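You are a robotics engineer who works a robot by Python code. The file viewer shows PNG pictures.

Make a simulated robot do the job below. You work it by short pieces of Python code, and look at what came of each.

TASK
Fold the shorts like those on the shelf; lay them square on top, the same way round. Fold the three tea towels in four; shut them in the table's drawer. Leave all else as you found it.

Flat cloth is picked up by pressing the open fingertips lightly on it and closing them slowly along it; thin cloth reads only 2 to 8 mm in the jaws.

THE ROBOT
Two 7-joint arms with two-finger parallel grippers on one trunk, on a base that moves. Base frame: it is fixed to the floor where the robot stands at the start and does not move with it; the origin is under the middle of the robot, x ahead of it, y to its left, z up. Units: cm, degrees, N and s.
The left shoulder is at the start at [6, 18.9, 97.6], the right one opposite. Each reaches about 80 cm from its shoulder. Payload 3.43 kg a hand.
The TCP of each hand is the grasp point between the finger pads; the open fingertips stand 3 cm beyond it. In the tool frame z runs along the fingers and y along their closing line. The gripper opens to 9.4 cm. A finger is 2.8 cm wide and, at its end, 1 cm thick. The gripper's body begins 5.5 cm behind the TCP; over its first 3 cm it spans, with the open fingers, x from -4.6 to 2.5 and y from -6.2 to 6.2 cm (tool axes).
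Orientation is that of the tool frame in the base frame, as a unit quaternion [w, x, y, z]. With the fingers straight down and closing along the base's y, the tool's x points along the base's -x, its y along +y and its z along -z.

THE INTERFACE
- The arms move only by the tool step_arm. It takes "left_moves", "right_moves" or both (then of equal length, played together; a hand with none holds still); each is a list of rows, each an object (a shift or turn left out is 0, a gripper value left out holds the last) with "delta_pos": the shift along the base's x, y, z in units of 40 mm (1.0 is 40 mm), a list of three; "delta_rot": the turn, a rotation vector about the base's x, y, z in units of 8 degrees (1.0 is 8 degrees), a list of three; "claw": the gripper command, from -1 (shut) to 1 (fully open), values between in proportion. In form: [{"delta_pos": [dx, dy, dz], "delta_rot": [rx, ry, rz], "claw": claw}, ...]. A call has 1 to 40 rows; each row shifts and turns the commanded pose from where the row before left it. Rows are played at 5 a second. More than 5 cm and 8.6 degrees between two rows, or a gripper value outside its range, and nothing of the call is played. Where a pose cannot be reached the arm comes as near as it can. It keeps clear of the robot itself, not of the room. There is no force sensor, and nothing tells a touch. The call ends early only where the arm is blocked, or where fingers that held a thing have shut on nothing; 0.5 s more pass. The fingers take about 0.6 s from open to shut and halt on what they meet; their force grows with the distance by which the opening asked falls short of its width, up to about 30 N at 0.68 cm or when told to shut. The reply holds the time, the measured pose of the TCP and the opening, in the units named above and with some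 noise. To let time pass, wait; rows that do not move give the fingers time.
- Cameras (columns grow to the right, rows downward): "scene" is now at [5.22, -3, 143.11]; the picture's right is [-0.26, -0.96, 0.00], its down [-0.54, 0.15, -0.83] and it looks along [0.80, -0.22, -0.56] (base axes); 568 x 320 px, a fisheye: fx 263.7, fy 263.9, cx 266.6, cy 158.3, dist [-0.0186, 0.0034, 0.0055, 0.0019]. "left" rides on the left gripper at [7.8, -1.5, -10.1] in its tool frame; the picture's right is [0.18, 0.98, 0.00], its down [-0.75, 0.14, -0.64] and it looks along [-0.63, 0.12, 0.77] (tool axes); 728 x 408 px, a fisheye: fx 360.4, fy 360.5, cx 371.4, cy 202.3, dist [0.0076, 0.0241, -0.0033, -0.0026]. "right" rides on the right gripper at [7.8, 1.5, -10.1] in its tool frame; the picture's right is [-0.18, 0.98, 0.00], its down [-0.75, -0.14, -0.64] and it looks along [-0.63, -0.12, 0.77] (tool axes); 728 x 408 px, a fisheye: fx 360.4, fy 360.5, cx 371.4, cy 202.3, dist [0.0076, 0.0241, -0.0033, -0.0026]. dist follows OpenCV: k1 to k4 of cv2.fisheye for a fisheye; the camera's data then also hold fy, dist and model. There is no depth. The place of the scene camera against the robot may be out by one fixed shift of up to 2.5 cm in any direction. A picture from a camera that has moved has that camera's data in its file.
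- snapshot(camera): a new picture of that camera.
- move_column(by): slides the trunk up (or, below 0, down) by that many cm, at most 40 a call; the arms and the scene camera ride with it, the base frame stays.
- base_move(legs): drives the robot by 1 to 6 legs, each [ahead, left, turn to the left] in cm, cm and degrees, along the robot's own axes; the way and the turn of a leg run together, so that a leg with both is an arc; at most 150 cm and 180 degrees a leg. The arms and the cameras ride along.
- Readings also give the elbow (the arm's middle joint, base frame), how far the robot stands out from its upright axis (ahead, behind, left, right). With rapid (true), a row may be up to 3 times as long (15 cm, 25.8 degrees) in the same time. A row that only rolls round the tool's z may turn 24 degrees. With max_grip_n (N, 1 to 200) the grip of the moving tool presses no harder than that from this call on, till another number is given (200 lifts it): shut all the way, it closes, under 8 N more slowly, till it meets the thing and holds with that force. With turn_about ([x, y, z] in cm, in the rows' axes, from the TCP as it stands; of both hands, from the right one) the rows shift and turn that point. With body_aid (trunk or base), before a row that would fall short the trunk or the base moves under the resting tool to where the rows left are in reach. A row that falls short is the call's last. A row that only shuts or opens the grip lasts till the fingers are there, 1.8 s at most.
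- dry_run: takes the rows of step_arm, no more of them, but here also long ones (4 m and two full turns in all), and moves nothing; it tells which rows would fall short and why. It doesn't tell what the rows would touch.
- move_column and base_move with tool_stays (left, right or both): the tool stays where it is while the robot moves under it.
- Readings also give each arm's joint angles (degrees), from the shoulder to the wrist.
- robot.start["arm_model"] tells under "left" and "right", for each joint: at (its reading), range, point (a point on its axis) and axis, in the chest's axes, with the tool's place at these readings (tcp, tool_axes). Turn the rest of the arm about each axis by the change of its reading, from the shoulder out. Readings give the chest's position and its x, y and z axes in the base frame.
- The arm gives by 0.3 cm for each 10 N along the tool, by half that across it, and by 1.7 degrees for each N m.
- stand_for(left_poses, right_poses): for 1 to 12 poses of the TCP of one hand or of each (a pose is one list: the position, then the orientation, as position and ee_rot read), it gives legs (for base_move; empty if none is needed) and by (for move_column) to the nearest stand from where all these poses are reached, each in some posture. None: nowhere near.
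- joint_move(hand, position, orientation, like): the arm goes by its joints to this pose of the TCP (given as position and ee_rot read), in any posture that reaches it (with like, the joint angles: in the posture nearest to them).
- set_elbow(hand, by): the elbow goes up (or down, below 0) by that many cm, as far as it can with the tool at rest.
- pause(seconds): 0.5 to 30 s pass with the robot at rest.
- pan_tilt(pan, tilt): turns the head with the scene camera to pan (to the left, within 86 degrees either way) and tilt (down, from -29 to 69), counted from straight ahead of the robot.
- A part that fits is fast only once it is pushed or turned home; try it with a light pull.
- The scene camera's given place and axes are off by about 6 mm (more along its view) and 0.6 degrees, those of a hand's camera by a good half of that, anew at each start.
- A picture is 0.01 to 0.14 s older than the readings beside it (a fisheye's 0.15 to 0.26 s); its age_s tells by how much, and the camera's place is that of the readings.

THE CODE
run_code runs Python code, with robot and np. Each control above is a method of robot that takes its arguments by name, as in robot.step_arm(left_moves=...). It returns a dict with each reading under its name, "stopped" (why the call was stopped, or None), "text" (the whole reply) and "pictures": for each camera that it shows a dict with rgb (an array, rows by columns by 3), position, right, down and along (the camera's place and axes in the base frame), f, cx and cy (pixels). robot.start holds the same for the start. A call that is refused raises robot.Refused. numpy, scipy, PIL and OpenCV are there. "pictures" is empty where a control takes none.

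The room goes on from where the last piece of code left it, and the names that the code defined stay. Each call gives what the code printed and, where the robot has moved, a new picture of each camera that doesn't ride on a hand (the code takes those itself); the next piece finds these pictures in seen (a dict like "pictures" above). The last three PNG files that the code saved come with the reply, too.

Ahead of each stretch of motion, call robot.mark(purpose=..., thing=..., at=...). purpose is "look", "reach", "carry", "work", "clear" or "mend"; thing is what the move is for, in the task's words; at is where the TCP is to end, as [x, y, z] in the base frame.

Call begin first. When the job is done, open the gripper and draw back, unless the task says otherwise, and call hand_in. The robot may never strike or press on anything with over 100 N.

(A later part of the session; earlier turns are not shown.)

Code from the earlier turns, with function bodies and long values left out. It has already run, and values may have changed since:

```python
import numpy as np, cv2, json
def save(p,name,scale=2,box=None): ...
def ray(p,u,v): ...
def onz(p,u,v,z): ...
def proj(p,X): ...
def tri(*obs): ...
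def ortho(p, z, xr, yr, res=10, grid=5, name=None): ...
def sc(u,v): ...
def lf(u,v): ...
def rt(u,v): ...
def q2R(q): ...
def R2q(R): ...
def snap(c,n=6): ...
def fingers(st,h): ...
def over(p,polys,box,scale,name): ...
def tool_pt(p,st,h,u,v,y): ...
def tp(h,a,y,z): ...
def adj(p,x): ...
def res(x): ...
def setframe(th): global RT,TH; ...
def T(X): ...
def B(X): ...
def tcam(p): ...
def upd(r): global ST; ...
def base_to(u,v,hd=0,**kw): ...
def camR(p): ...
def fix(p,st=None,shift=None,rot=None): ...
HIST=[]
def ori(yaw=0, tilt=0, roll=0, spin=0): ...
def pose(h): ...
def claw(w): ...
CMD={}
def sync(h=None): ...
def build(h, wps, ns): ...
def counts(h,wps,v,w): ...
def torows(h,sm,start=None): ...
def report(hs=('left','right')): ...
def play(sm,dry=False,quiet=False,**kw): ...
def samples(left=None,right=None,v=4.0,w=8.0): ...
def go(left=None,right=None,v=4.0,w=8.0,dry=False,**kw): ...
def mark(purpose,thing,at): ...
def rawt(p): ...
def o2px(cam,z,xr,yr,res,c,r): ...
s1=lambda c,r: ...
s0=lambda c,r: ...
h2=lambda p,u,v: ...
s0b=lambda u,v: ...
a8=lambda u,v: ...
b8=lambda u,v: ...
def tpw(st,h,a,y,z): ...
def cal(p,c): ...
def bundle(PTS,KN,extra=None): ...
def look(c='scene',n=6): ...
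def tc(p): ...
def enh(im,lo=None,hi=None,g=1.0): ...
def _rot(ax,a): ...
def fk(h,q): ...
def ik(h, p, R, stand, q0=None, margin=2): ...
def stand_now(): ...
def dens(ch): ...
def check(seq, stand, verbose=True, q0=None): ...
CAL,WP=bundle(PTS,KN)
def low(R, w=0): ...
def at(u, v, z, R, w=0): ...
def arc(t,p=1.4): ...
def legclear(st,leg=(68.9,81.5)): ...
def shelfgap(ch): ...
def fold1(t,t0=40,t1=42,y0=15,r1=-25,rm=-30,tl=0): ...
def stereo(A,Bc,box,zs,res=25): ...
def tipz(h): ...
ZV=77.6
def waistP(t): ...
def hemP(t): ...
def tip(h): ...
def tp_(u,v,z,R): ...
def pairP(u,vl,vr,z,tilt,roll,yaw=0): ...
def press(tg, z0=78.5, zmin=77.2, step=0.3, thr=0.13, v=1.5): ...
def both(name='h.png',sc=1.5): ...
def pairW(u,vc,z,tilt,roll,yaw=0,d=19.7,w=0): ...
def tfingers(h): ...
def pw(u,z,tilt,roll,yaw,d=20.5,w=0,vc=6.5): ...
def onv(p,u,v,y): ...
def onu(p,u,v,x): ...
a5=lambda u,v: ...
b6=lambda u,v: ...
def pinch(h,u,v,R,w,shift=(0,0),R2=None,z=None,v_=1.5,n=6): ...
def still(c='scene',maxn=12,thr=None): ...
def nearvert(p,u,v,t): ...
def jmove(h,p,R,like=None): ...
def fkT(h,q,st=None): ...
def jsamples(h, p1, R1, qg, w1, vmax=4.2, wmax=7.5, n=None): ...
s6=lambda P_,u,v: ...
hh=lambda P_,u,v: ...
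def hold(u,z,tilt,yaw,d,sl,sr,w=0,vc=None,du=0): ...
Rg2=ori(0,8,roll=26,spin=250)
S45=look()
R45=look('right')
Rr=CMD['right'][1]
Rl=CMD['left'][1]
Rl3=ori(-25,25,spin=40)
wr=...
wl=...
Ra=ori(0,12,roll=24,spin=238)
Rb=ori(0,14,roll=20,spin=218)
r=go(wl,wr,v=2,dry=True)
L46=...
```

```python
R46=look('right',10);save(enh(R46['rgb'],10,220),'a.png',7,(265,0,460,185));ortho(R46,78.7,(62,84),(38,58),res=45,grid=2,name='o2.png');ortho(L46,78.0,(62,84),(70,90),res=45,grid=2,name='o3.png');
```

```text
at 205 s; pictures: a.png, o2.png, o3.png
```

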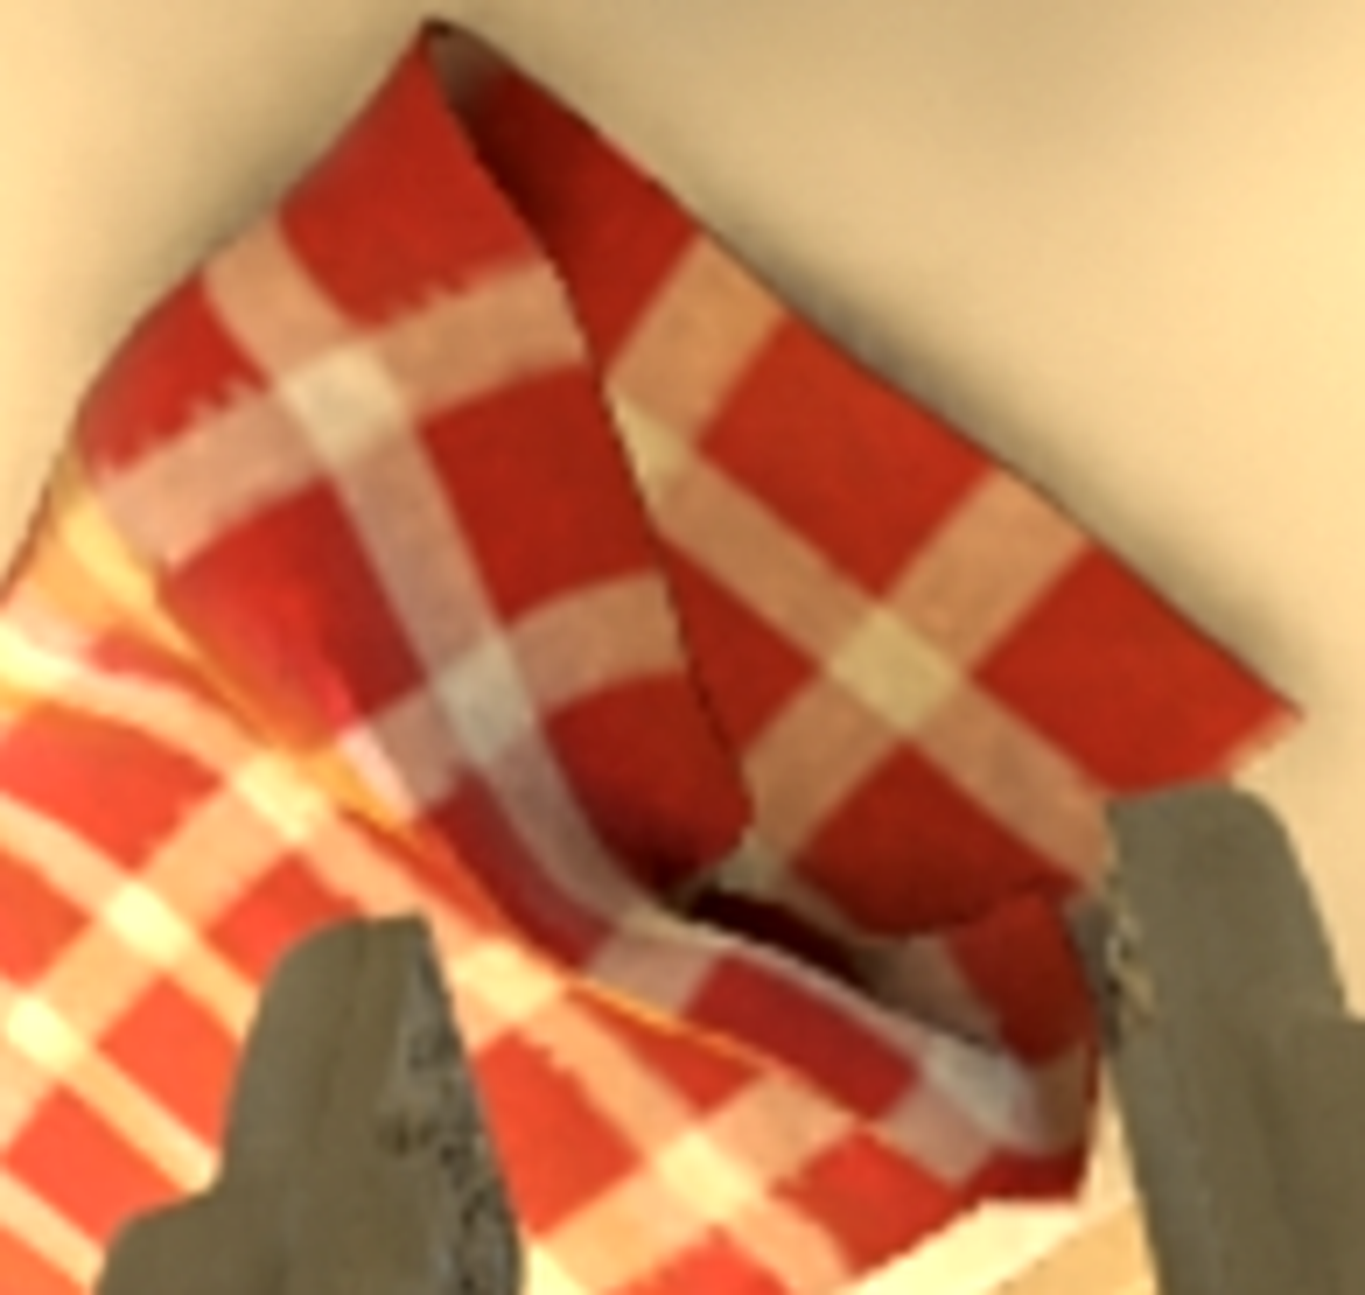

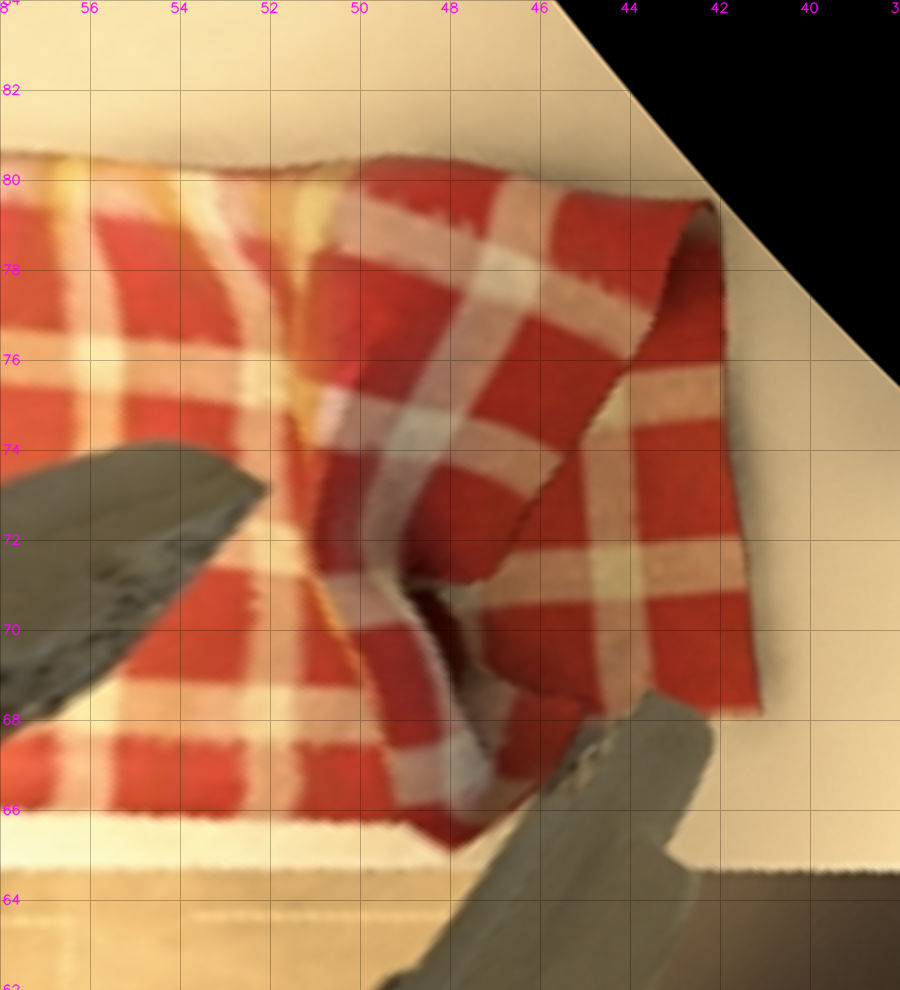

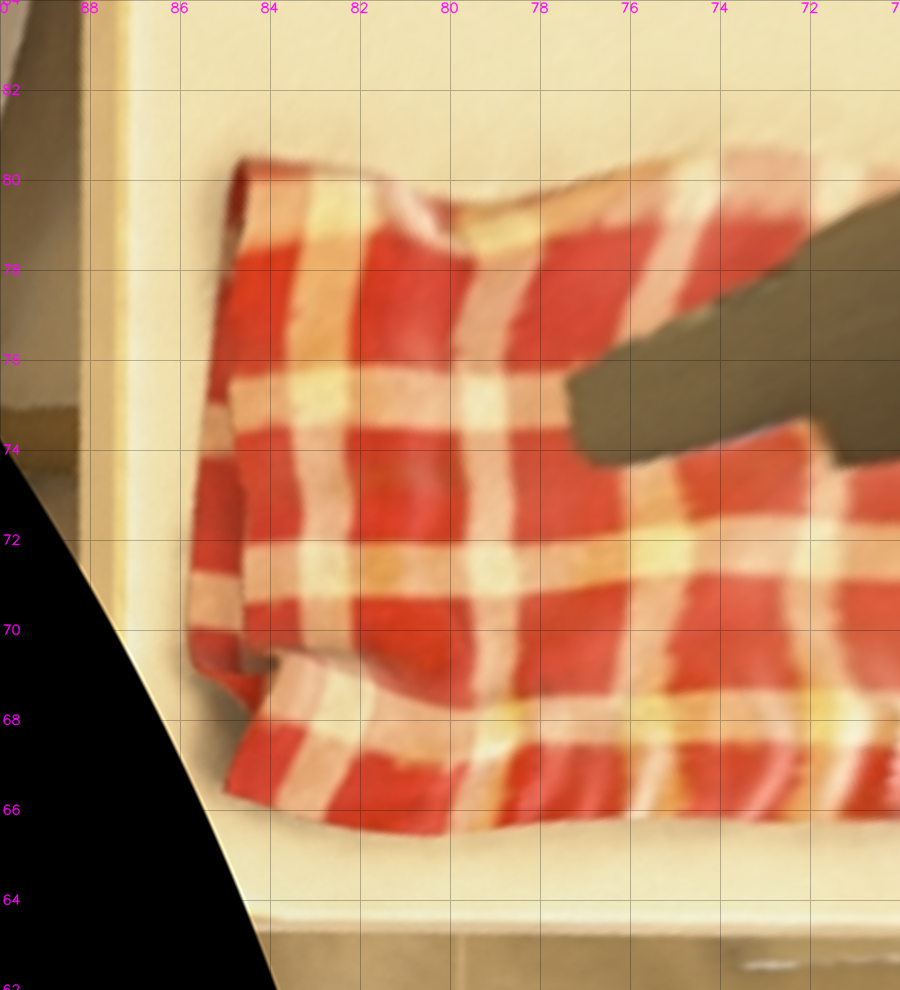

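```python
Rr=ori(0,4,roll=12);Rl=ori(-15,8)
pr=at(73.8,46.2,81.5,Rr,0);pl=at(73,66,81,Rl,0)
sr=jsamples('right',pr,Rr,[5,50,10,110,30,20,-30],0,wmax=8.2)
sl=jsamples('left',pl,Rl,[-25,40,30,100,-40,10,30],0,n=len(sr))
print(np.array([s[0]+s[1].apply([0,0,3]) for s in sr]).round(0)[::3].tolist());print(np.array([s[0]+s[1].apply([0,0,3]) for s in sl]).round(0)[::3].tolist())
r=play({'left':sl,'right':sr},dry=True)
print(check({'left':[sl[-1]],'right':[sr[-1]]},stand_now()))
```

```text
right q [  8.  58.  13.  95.  45.  18. -52.] rows 27
left q [-26.  60.  12.  91.  -9.  10.  20.] rows 27
[[71.0, 39.0, 90.0], [71.0, 40.0, 89.0], [72.0, 41.0, 88.0], [72.0, 42.0, 87.0], [72.0, 42.0, 86.0], [73.0, 43.0, 85.0], [73.0, 44.0, 84.0], [73.0, 45.0, 83.0], [74.0, 46.0, 82.0]]
[[71.0, 87.0, 90.0], [72.0, 85.0, 89.0], [73.0, 84.0, 88.0], [74.0, 81.0, 87.0], [75.0, 79.0, 86.0], [75.0, 77.0, 85.0], [75.0, 74.0, 84.0], [75.0, 71.0, 83.0], [74.0, 68.0, 82.0]]
dry 27 every row is in reach
0 l e0.0 [-26, 45, 43, 68, -5, 16, 16] r e9.6 [9, 72, -17, 124, 162, 10, 170] gap 23
(9.62, np.float64(23.4))
at 205 s; pictures: scene
```

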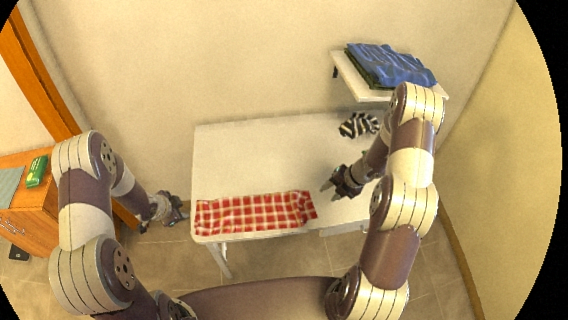

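```python
mark('mend','the pleat in the red tea towel',at(73.8,46.4,78.4,Rr,0));play({'left':sl,'right':sr})
go([(at(73,66,77.6,Rl,0),Rl,0)],[(at(73.8,46.5,78.4,Rr,0),Rr,0)],v=1.2)
R47=look('right');save(R47,'r0.png',1.5)
```

```text
left [72.75 66.09 84.17] off [ 0.16 -0.01  0.  ] 0.4 w 0.0 q [-26.0, 55.6, 20.4, 85.7, -9.2, 10.1, 19.7]
right [73.37 45.75 84.69] off [-0.22  0.17 -0.04] 0.3 w 0.0 q [8.2, 52.1, 24.0, 88.1, 43.0, 18.2, -48.8]
left [72.79 66.1  81.  ] off [ 0.2  -0.01  0.23] 0.2 w 0.0 q [-25.9, 60.9, 20.9, 81.3, -10.4, 8.8, 20.8]
right [73.37 46.03 81.66] off [-0.22  0.15  0.03] 0.3 w 0.0 q [7.7, 56.3, 26.3, 83.0, 46.5, 17.1, -52.1]
at 212 s; pictures: scene, r0.png
```

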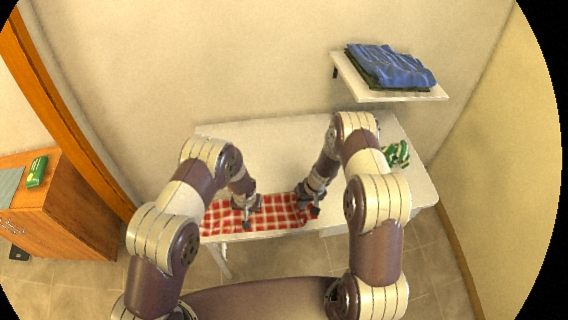

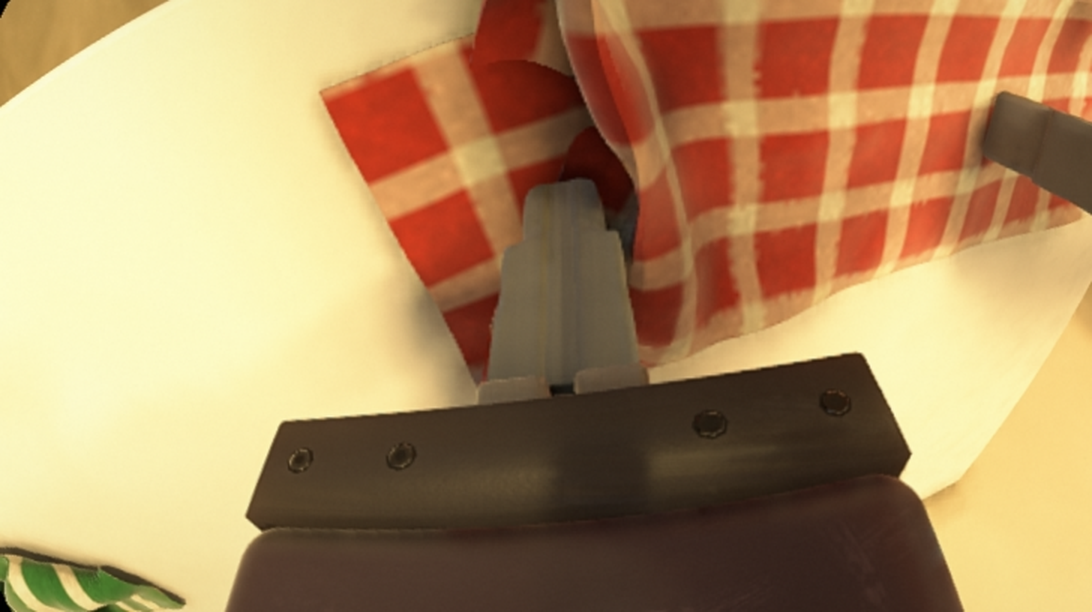

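```python
go(right=[(at(73.8,46.4,78.22,Rr,0),Rr,0),(at(72.9,42.9,78.22,Rr,0),Rr,0,.6)])
R48=look('right');save(R48,'r0.png',1.5);S48=look();ortho(S48,ZV+.3,(58,90),(36,93),res=18,name='o.png');
```

```text
right [72.5  42.49 81.65] off [-0.19  0.21  0.2 ] 0.2 w 0.0 q [13.1, 55.7, 27.5, 82.6, 45.0, 18.0, -55.9]
at 214 s; pictures: scene, r0.png, o.png
```

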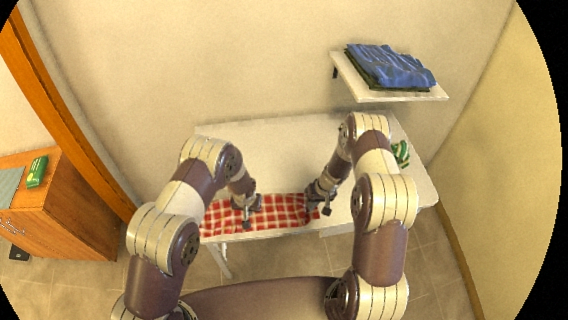

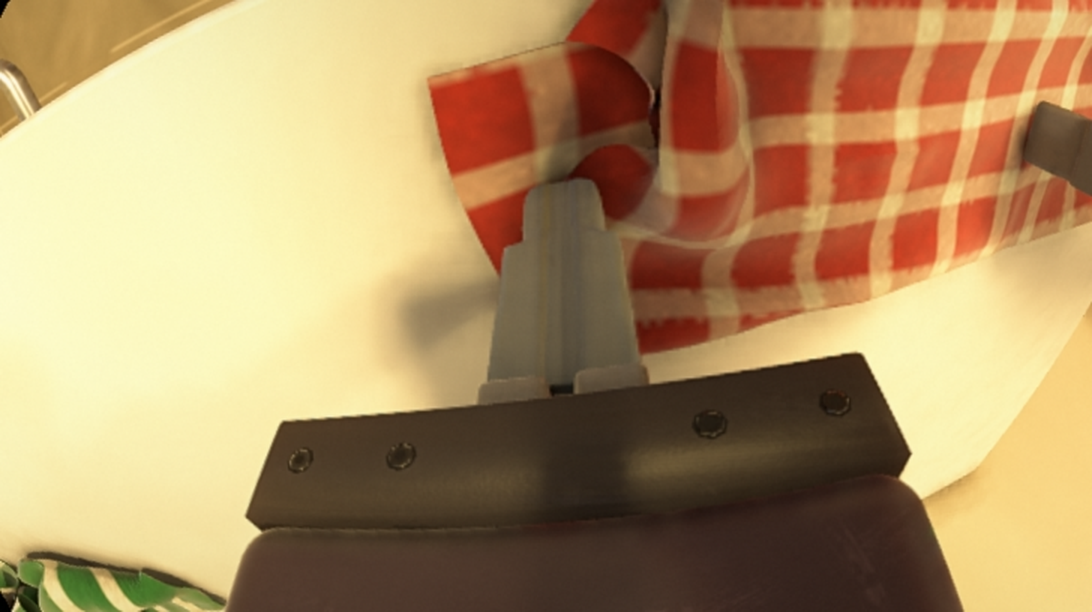

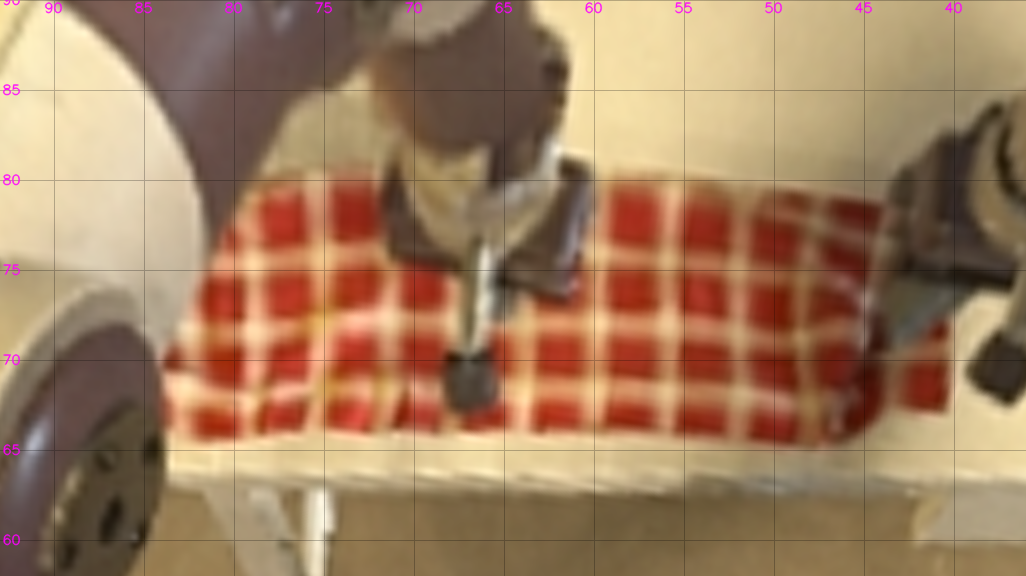

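```python
import time
p=look()
save(p,'s.png',2)
ortho(p,77.8,(58,122),(-20,92),10,5,'o.png')
L,R=both()
report()
```

```text
left [72.81 66.1  81.01] off [ 0.22 -0.    0.24] 0.4 w 0.0 q [-25.9, 61.0, 20.8, 81.4, -9.9, 8.7, 20.4]
right [72.5  42.49 81.65] off [-0.19  0.21  0.2 ] 0.2 w 0.0 q [13.1, 55.7, 27.5, 82.6, 45.0, 18.0, -55.9]
at 214 s; pictures: s.png, o.png, h.png
```

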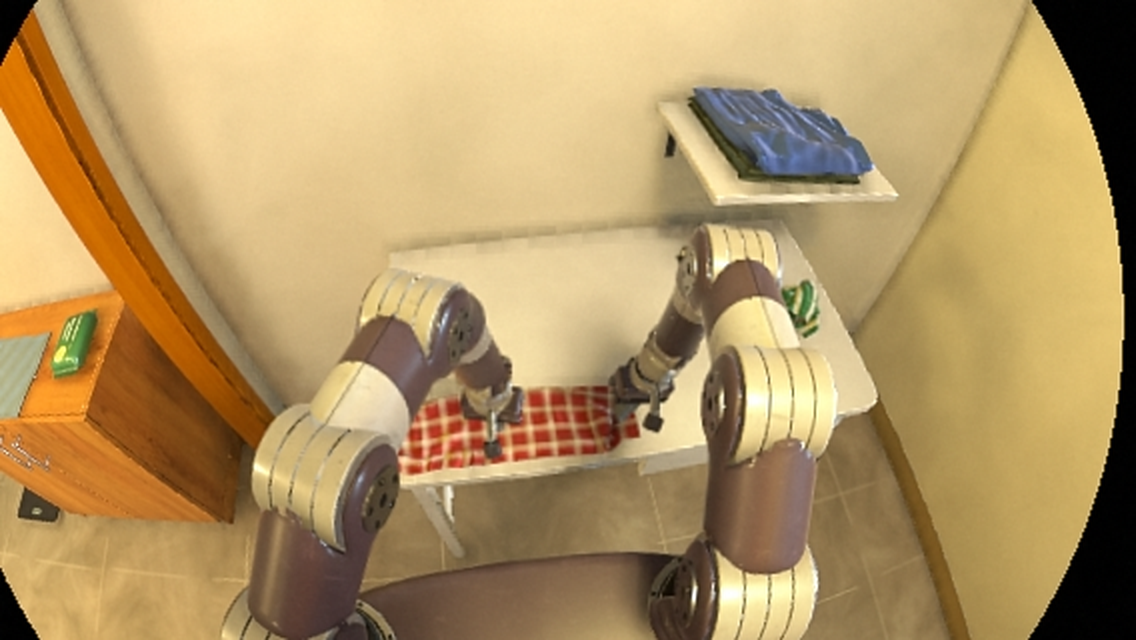

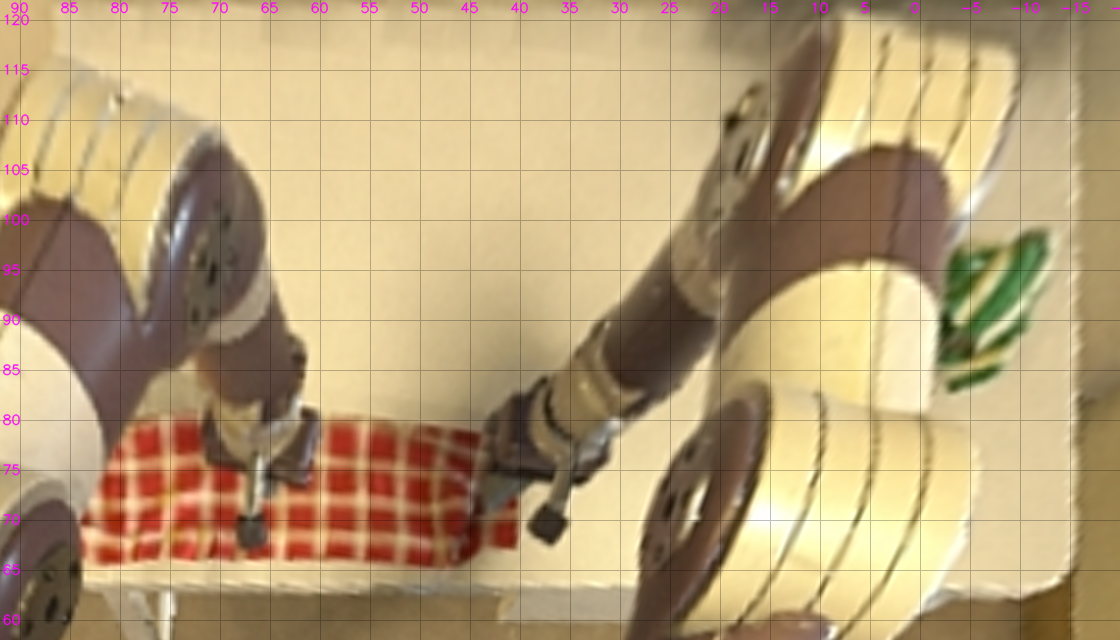

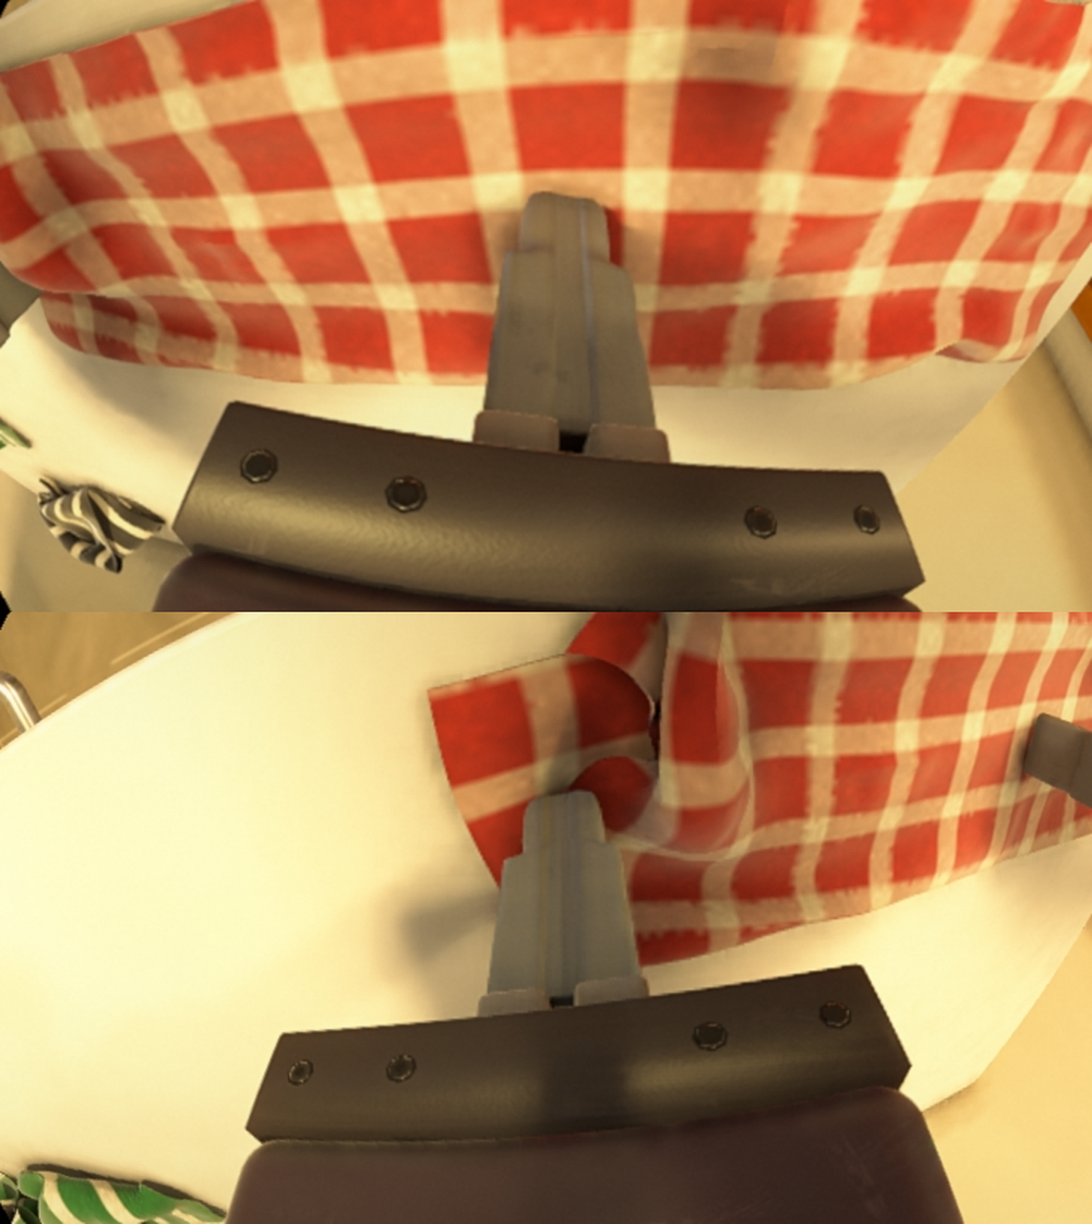

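```python
R=look('right');L=look('left')
save(R,'r.png',4,(240,0,560,260))
save(p,'s.png',8,(270,170,350,250))
ortho(R,78.6,(62,84),(34,58),40,2,'o.png')
```

```text
at 214 s; pictures: r.png, s.png, o.png
```

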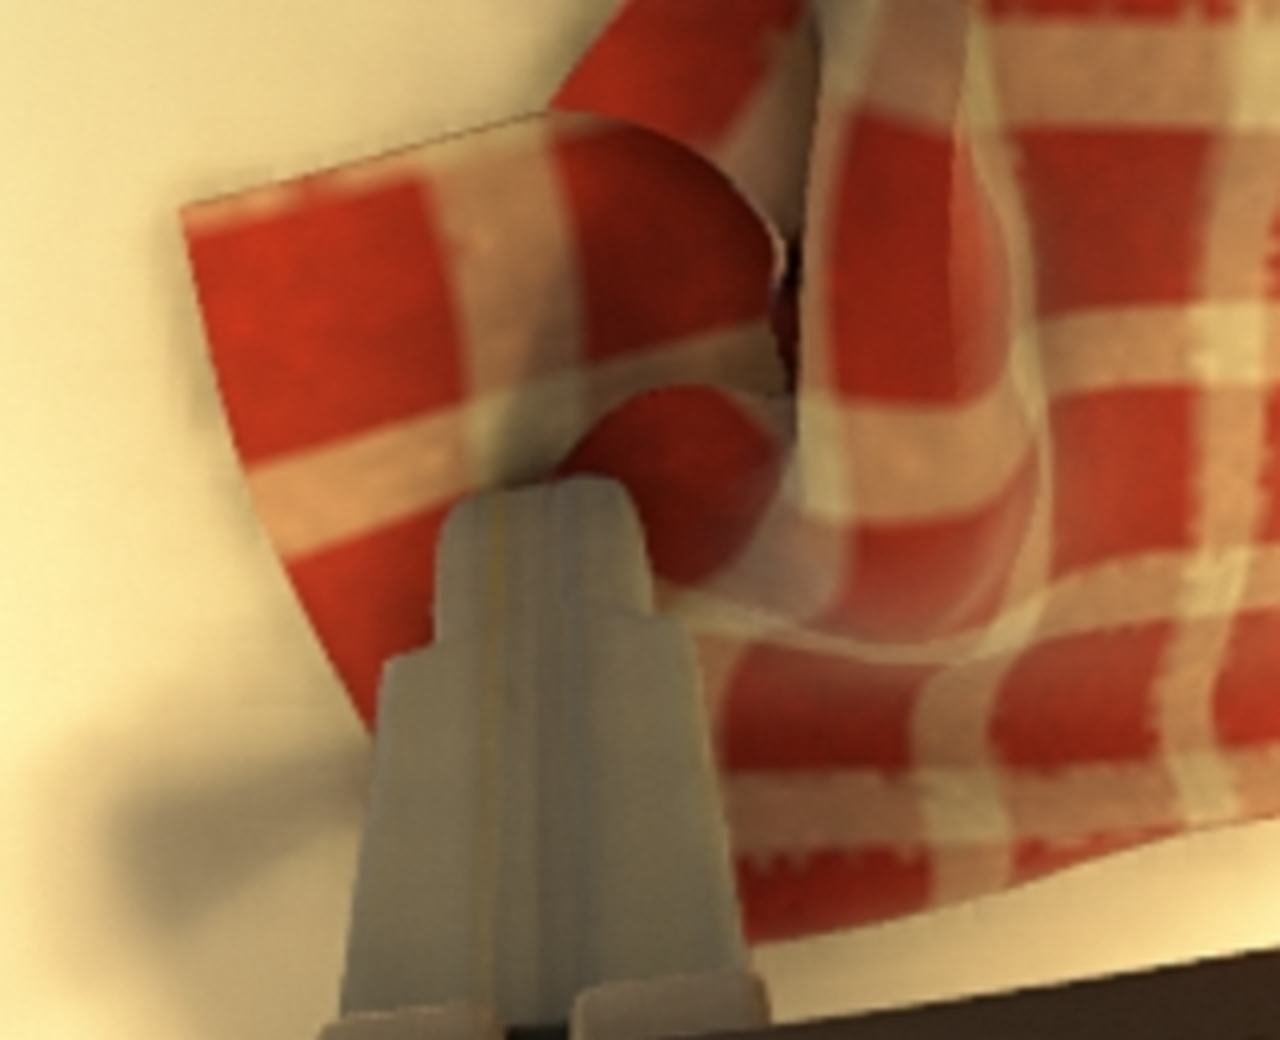

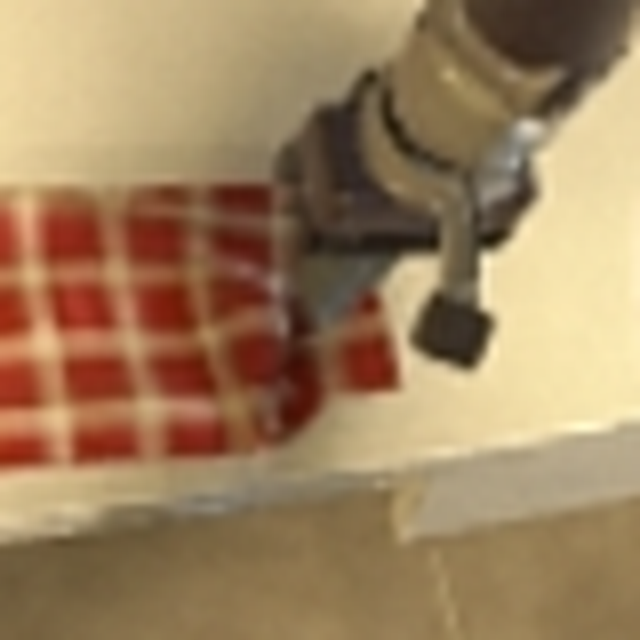

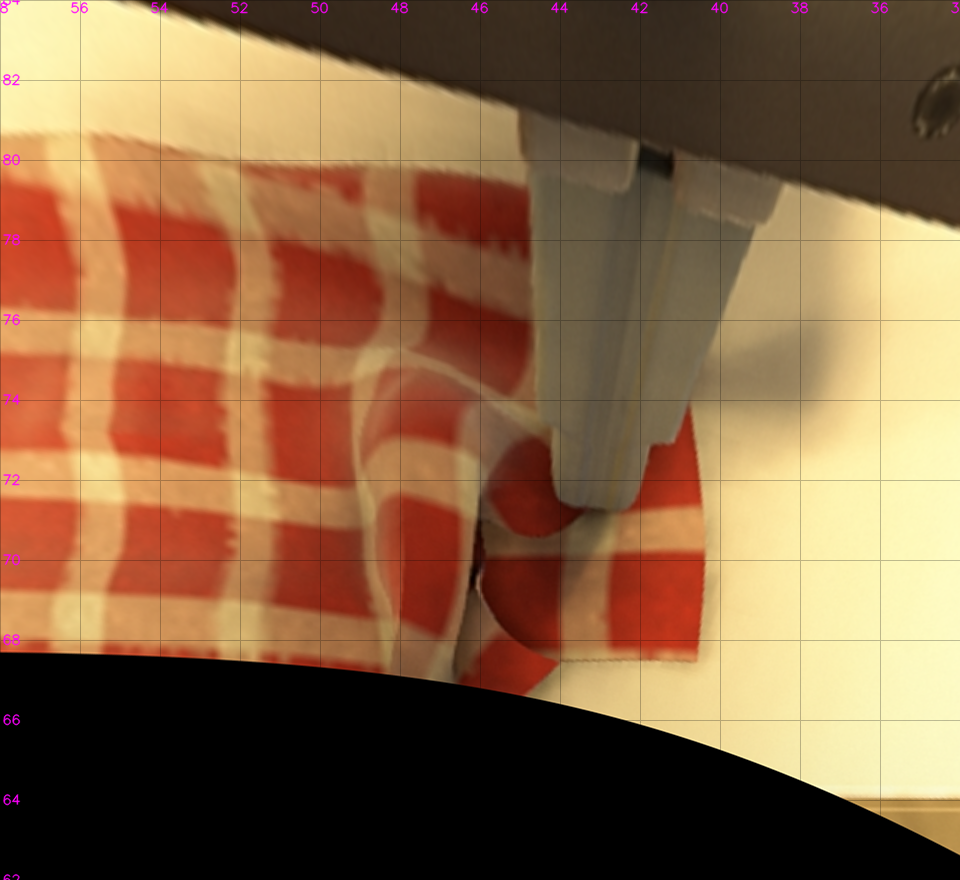

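```python
mark('mend','red tea towel corner',(66.6,44.3,78.4))
Rr=ori(0,2,roll=8)
wp=[(at(72.6,42.5,80.4,Rr),Rr,0),(at(67,43.4,80.6,Rr),Rr,0)]
r=go(right=wp,dry=True)
if 'short' not in r['text']:
    go(right=wp,v=2.5)
R=look('right');p=look()
save(R,'r.png',3,(200,0,600,300))
save(p,'s.png',8,(270,170,350,250))
ortho(R,78.4,(60,82),(34,58),40,2,'o.png');print(tip('right'))
```

```text
dry 3 every row is in reach
right [66.72 43.17 83.75] off [-0.18  0.19 -0.01] 0.3 w 0.0 q [11.4, 41.8, 39.5, 91.2, 49.2, 10.6, -59.6]
[66.82444575 43.58063581 80.77960295]
at 216 s; pictures: scene, r.png, s.png, o.png
```

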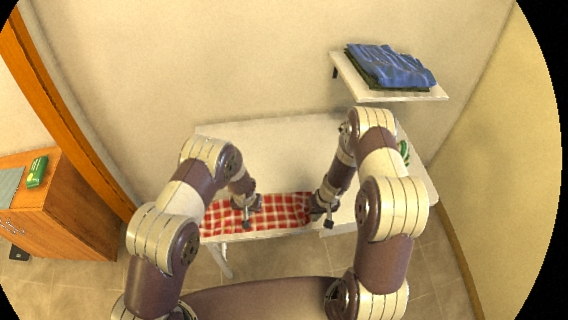

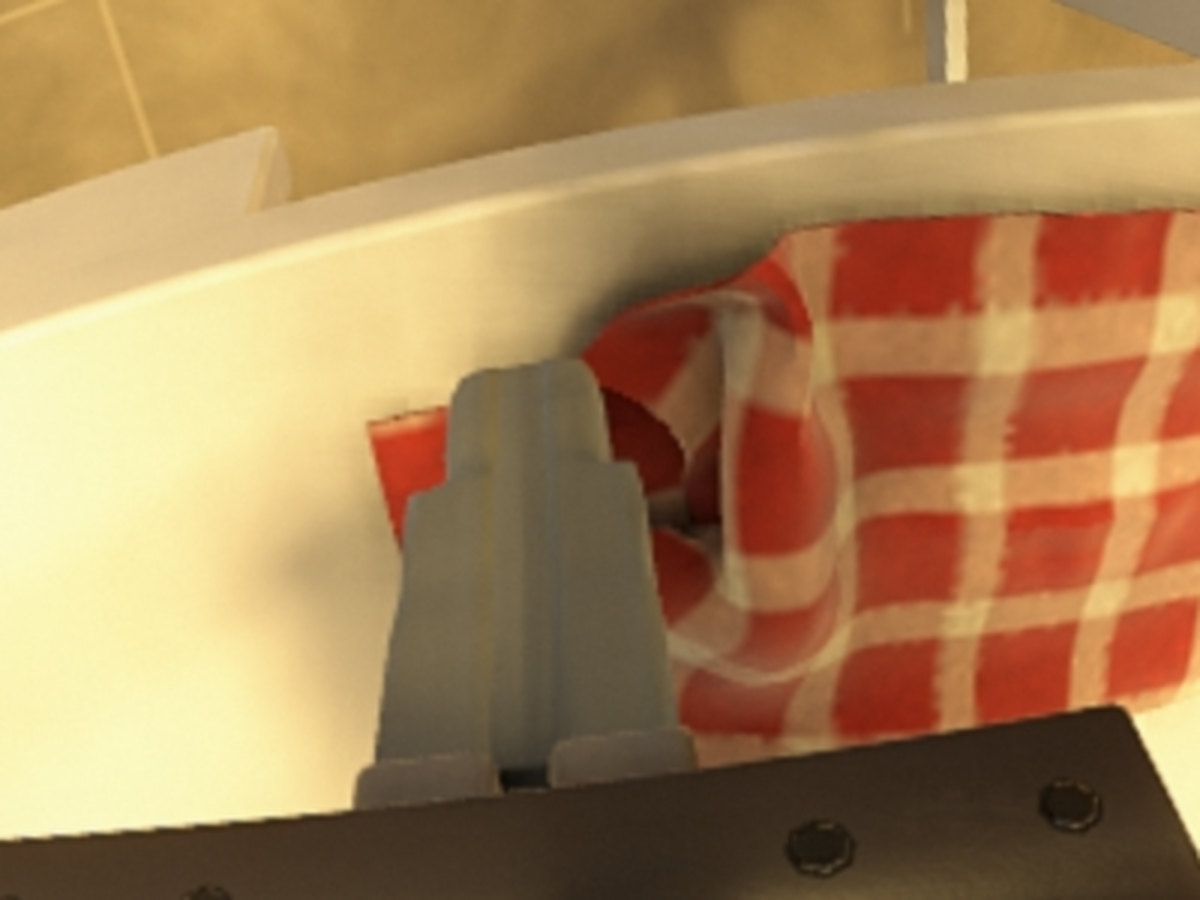

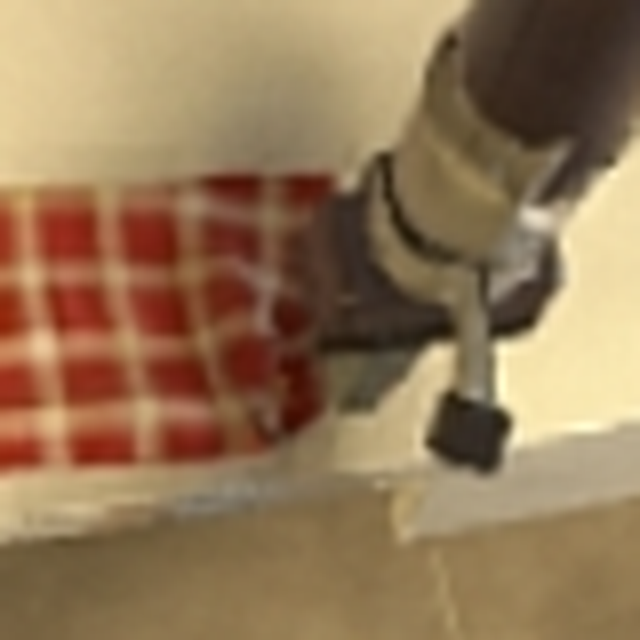

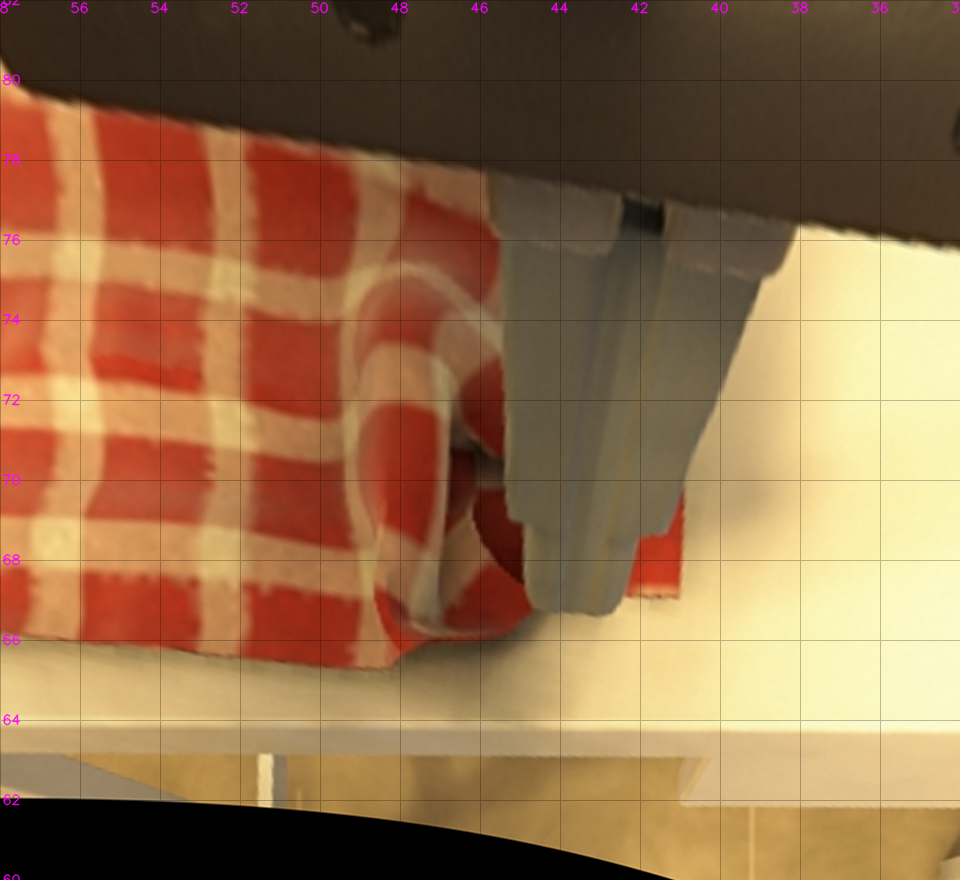

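```python
rs=[h for h in HIST if h['cam']=='right'][-2:]
R1,R2=[tcam(cal(h,CAL)) for h in rs]
a=lambda x,y:(R1,240+x/4-.375,y/4-.375); b=lambda x,y:(R2,200+x/3-.33,y/3-.33)
for n,(p1,p2) in dict(corner=((180,207),(367,422)),stripe_edge=((718,150),(655,412)),ridge_red_tl=((850,108),(745,403)),ridge_red_bl=((832,402),(737,552)),ridge_red_br=((975,395),(812,545)),flat=((1195,385),(955,512))).items():
    print(n,tri(a(*p1),b(*p2)))
for z in (78.4,79,79.5,80,80.5): print(z,onz(*a(550,105),z).round(2), proj(R2,onz(*a(550,105),z)).round(1))
save(R2,'r.png',7,(340,50,510,230))
```

```text
corner (array([68.08, 40.62, 76.51]), [0.19, 0.19])
stripe_edge (array([68.55, 45.87, 77.7 ]), [0.04, 0.04])
ridge_red_tl (array([68.2 , 47.19, 78.43]), [0.19, 0.19])
ridge_red_bl (array([71.65, 46.88, 78.14]), [0.23, 0.23])
ridge_red_br (array([71.86, 48.49, 78.26]), [0.13, 0.13])
flat (array([73.27, 52.55, 76.79]), [0.02, 0.02])
78.4 [67.49 44.08 78.4 ] [383.6 133.6]
79 [67.32 43.97 79.  ] [382.8 137.1]
79.5 [67.18 43.88 79.5 ] [382.1 140.3]
80 [67.03 43.79 80.  ] [381.3 143.7]
80.5 [66.89 43.69 80.5 ] [380.5 147.3]
at 216 s; pictures: r.png
```

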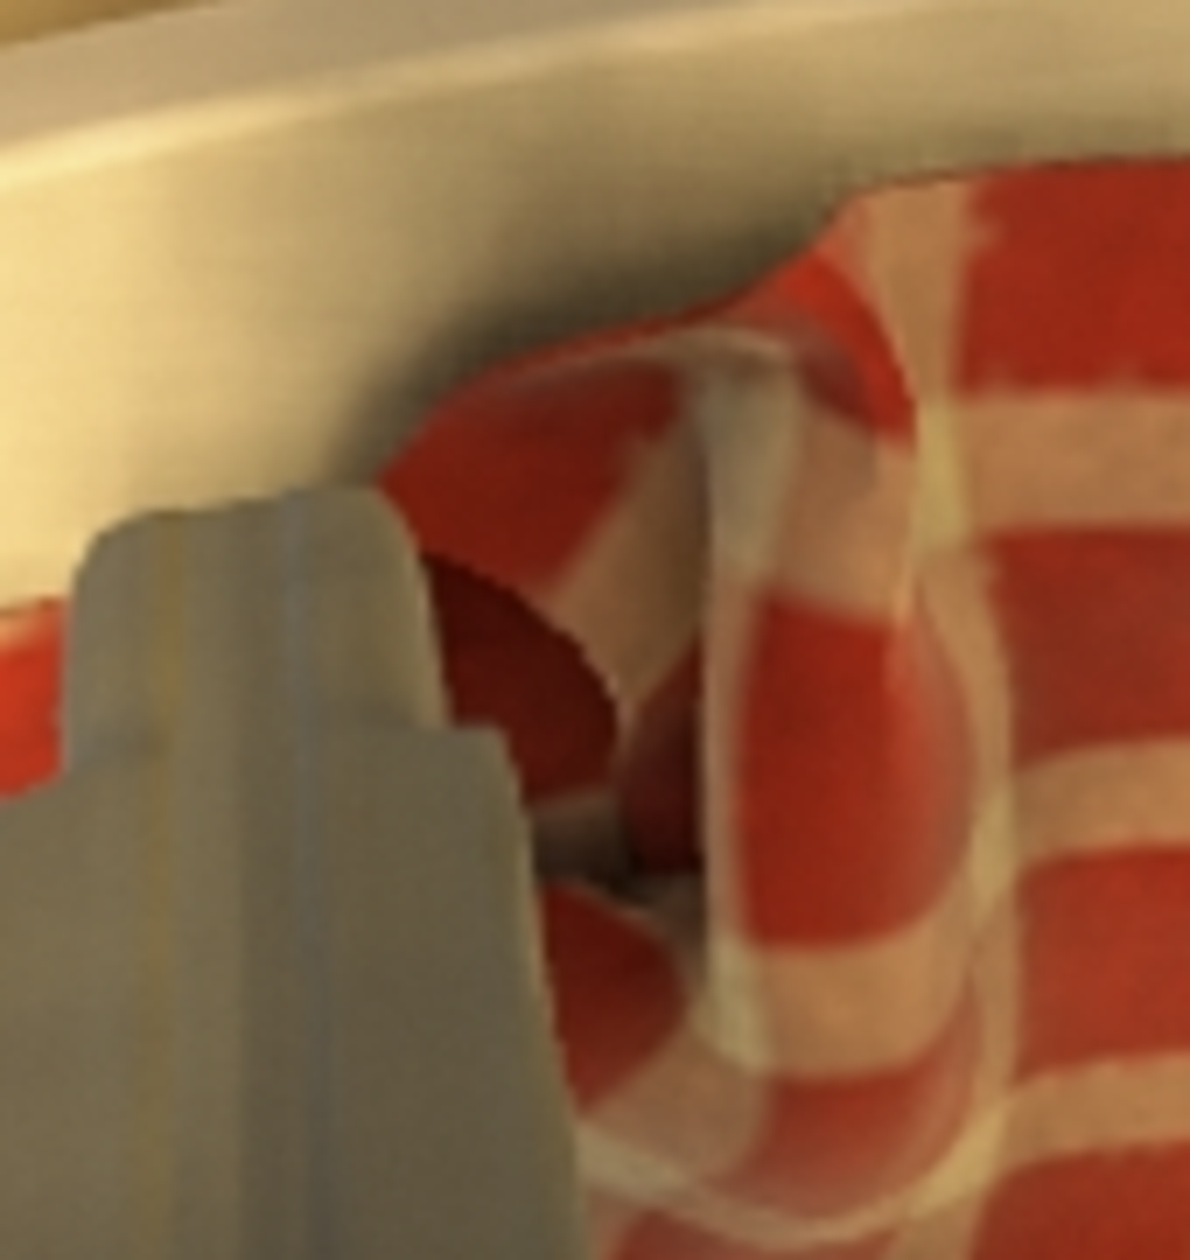

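```python
Rr=ori(0,3,roll=2)
wp=[(at(66.8,44.6,79.6,Rr),Rr,0),(at(66.8,44.7,78.5,Rr),Rr,0)]
r=go(right=wp+[(at(66.3,41.3,78.2,Rr),Rr,0)],dry=True)
if 'short' not in r['text']:
    go(right=wp,v=1.2)
    z=press({'right':(66.8,44.7,Rr,0)},z0=78.3,zmin=77.8,step=.2)
R=look('right')
save(R,'r.png',3,(200,0,600,300));print(tip('right'))
```

```text
dry 3 every row is in reach
right [66.36 44.83 81.67] off [-0.28  0.23  0.07] 0.2 w 0.0 q [5.3, 42.8, 43.5, 88.9, 51.2, 3.0, -56.0]
right 78.3 78.39 [-0.23  0.16  0.09] | 
right 78.1 78.31 [-0.2   0.15  0.22] | 
[66.60582307 44.85159539 78.42658473]
at 218 s; pictures: scene, r.png
```

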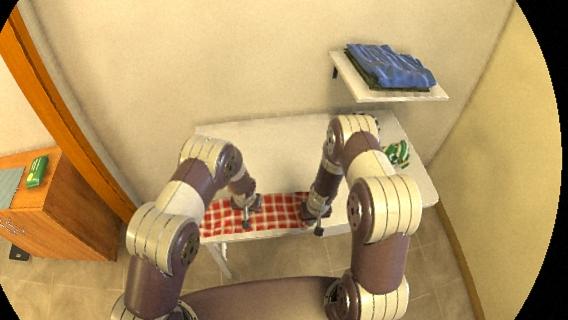

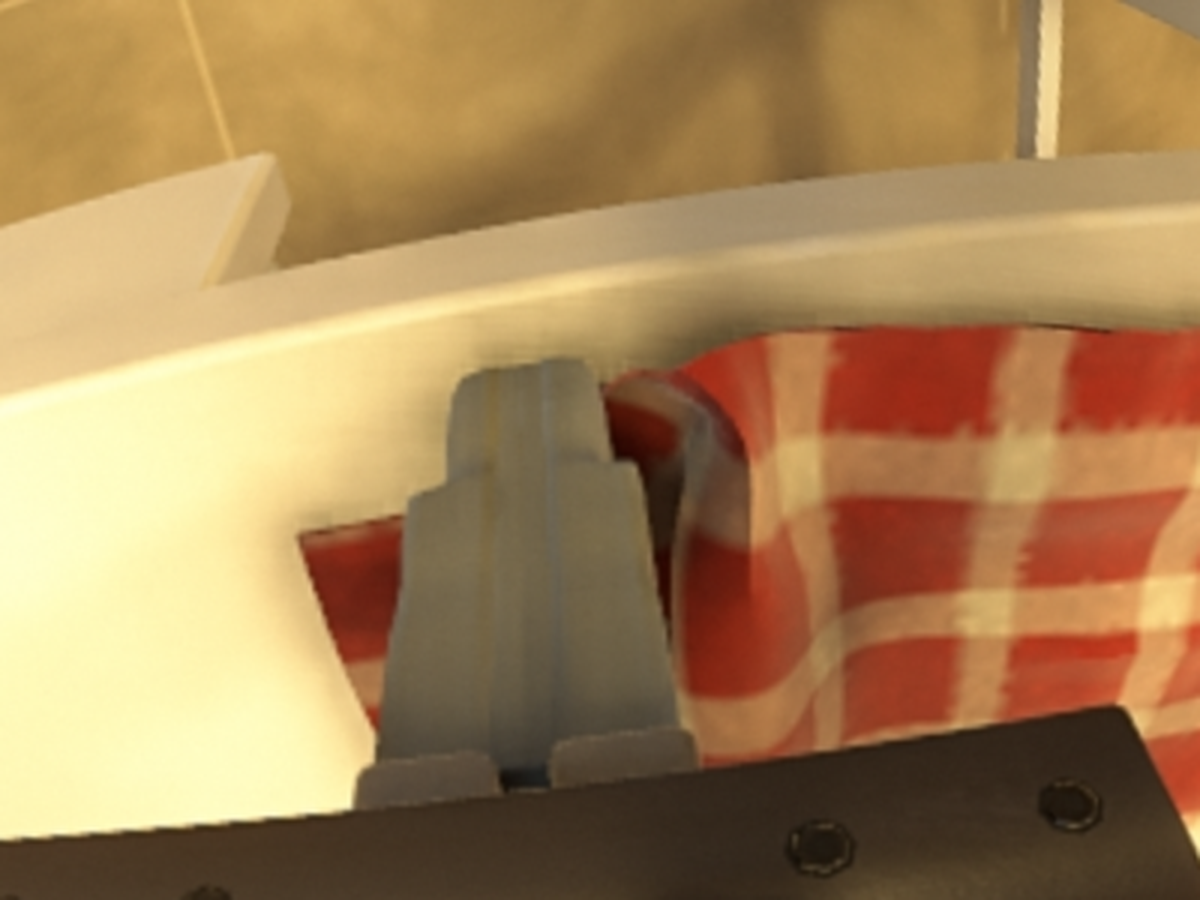

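```python
go(right=[(at(66.6,41.0,78.1,Rr),Rr,0)],v=.7)
R=look('right');p=look()
save(R,'r.png',3,(200,0,600,300));print(tip('right'));save(p,'s.png',8,(270,170,350,250))
```

```text
right [66.27 41.1  81.38] off [-0.17  0.21  0.18] 0.3 w 0.0 q [11.9, 43.9, 43.0, 87.8, 47.2, 3.8, -58.7]
[66.43315376 41.21833123 78.38678383]
at 219 s; pictures: scene, r.png, s.png
```

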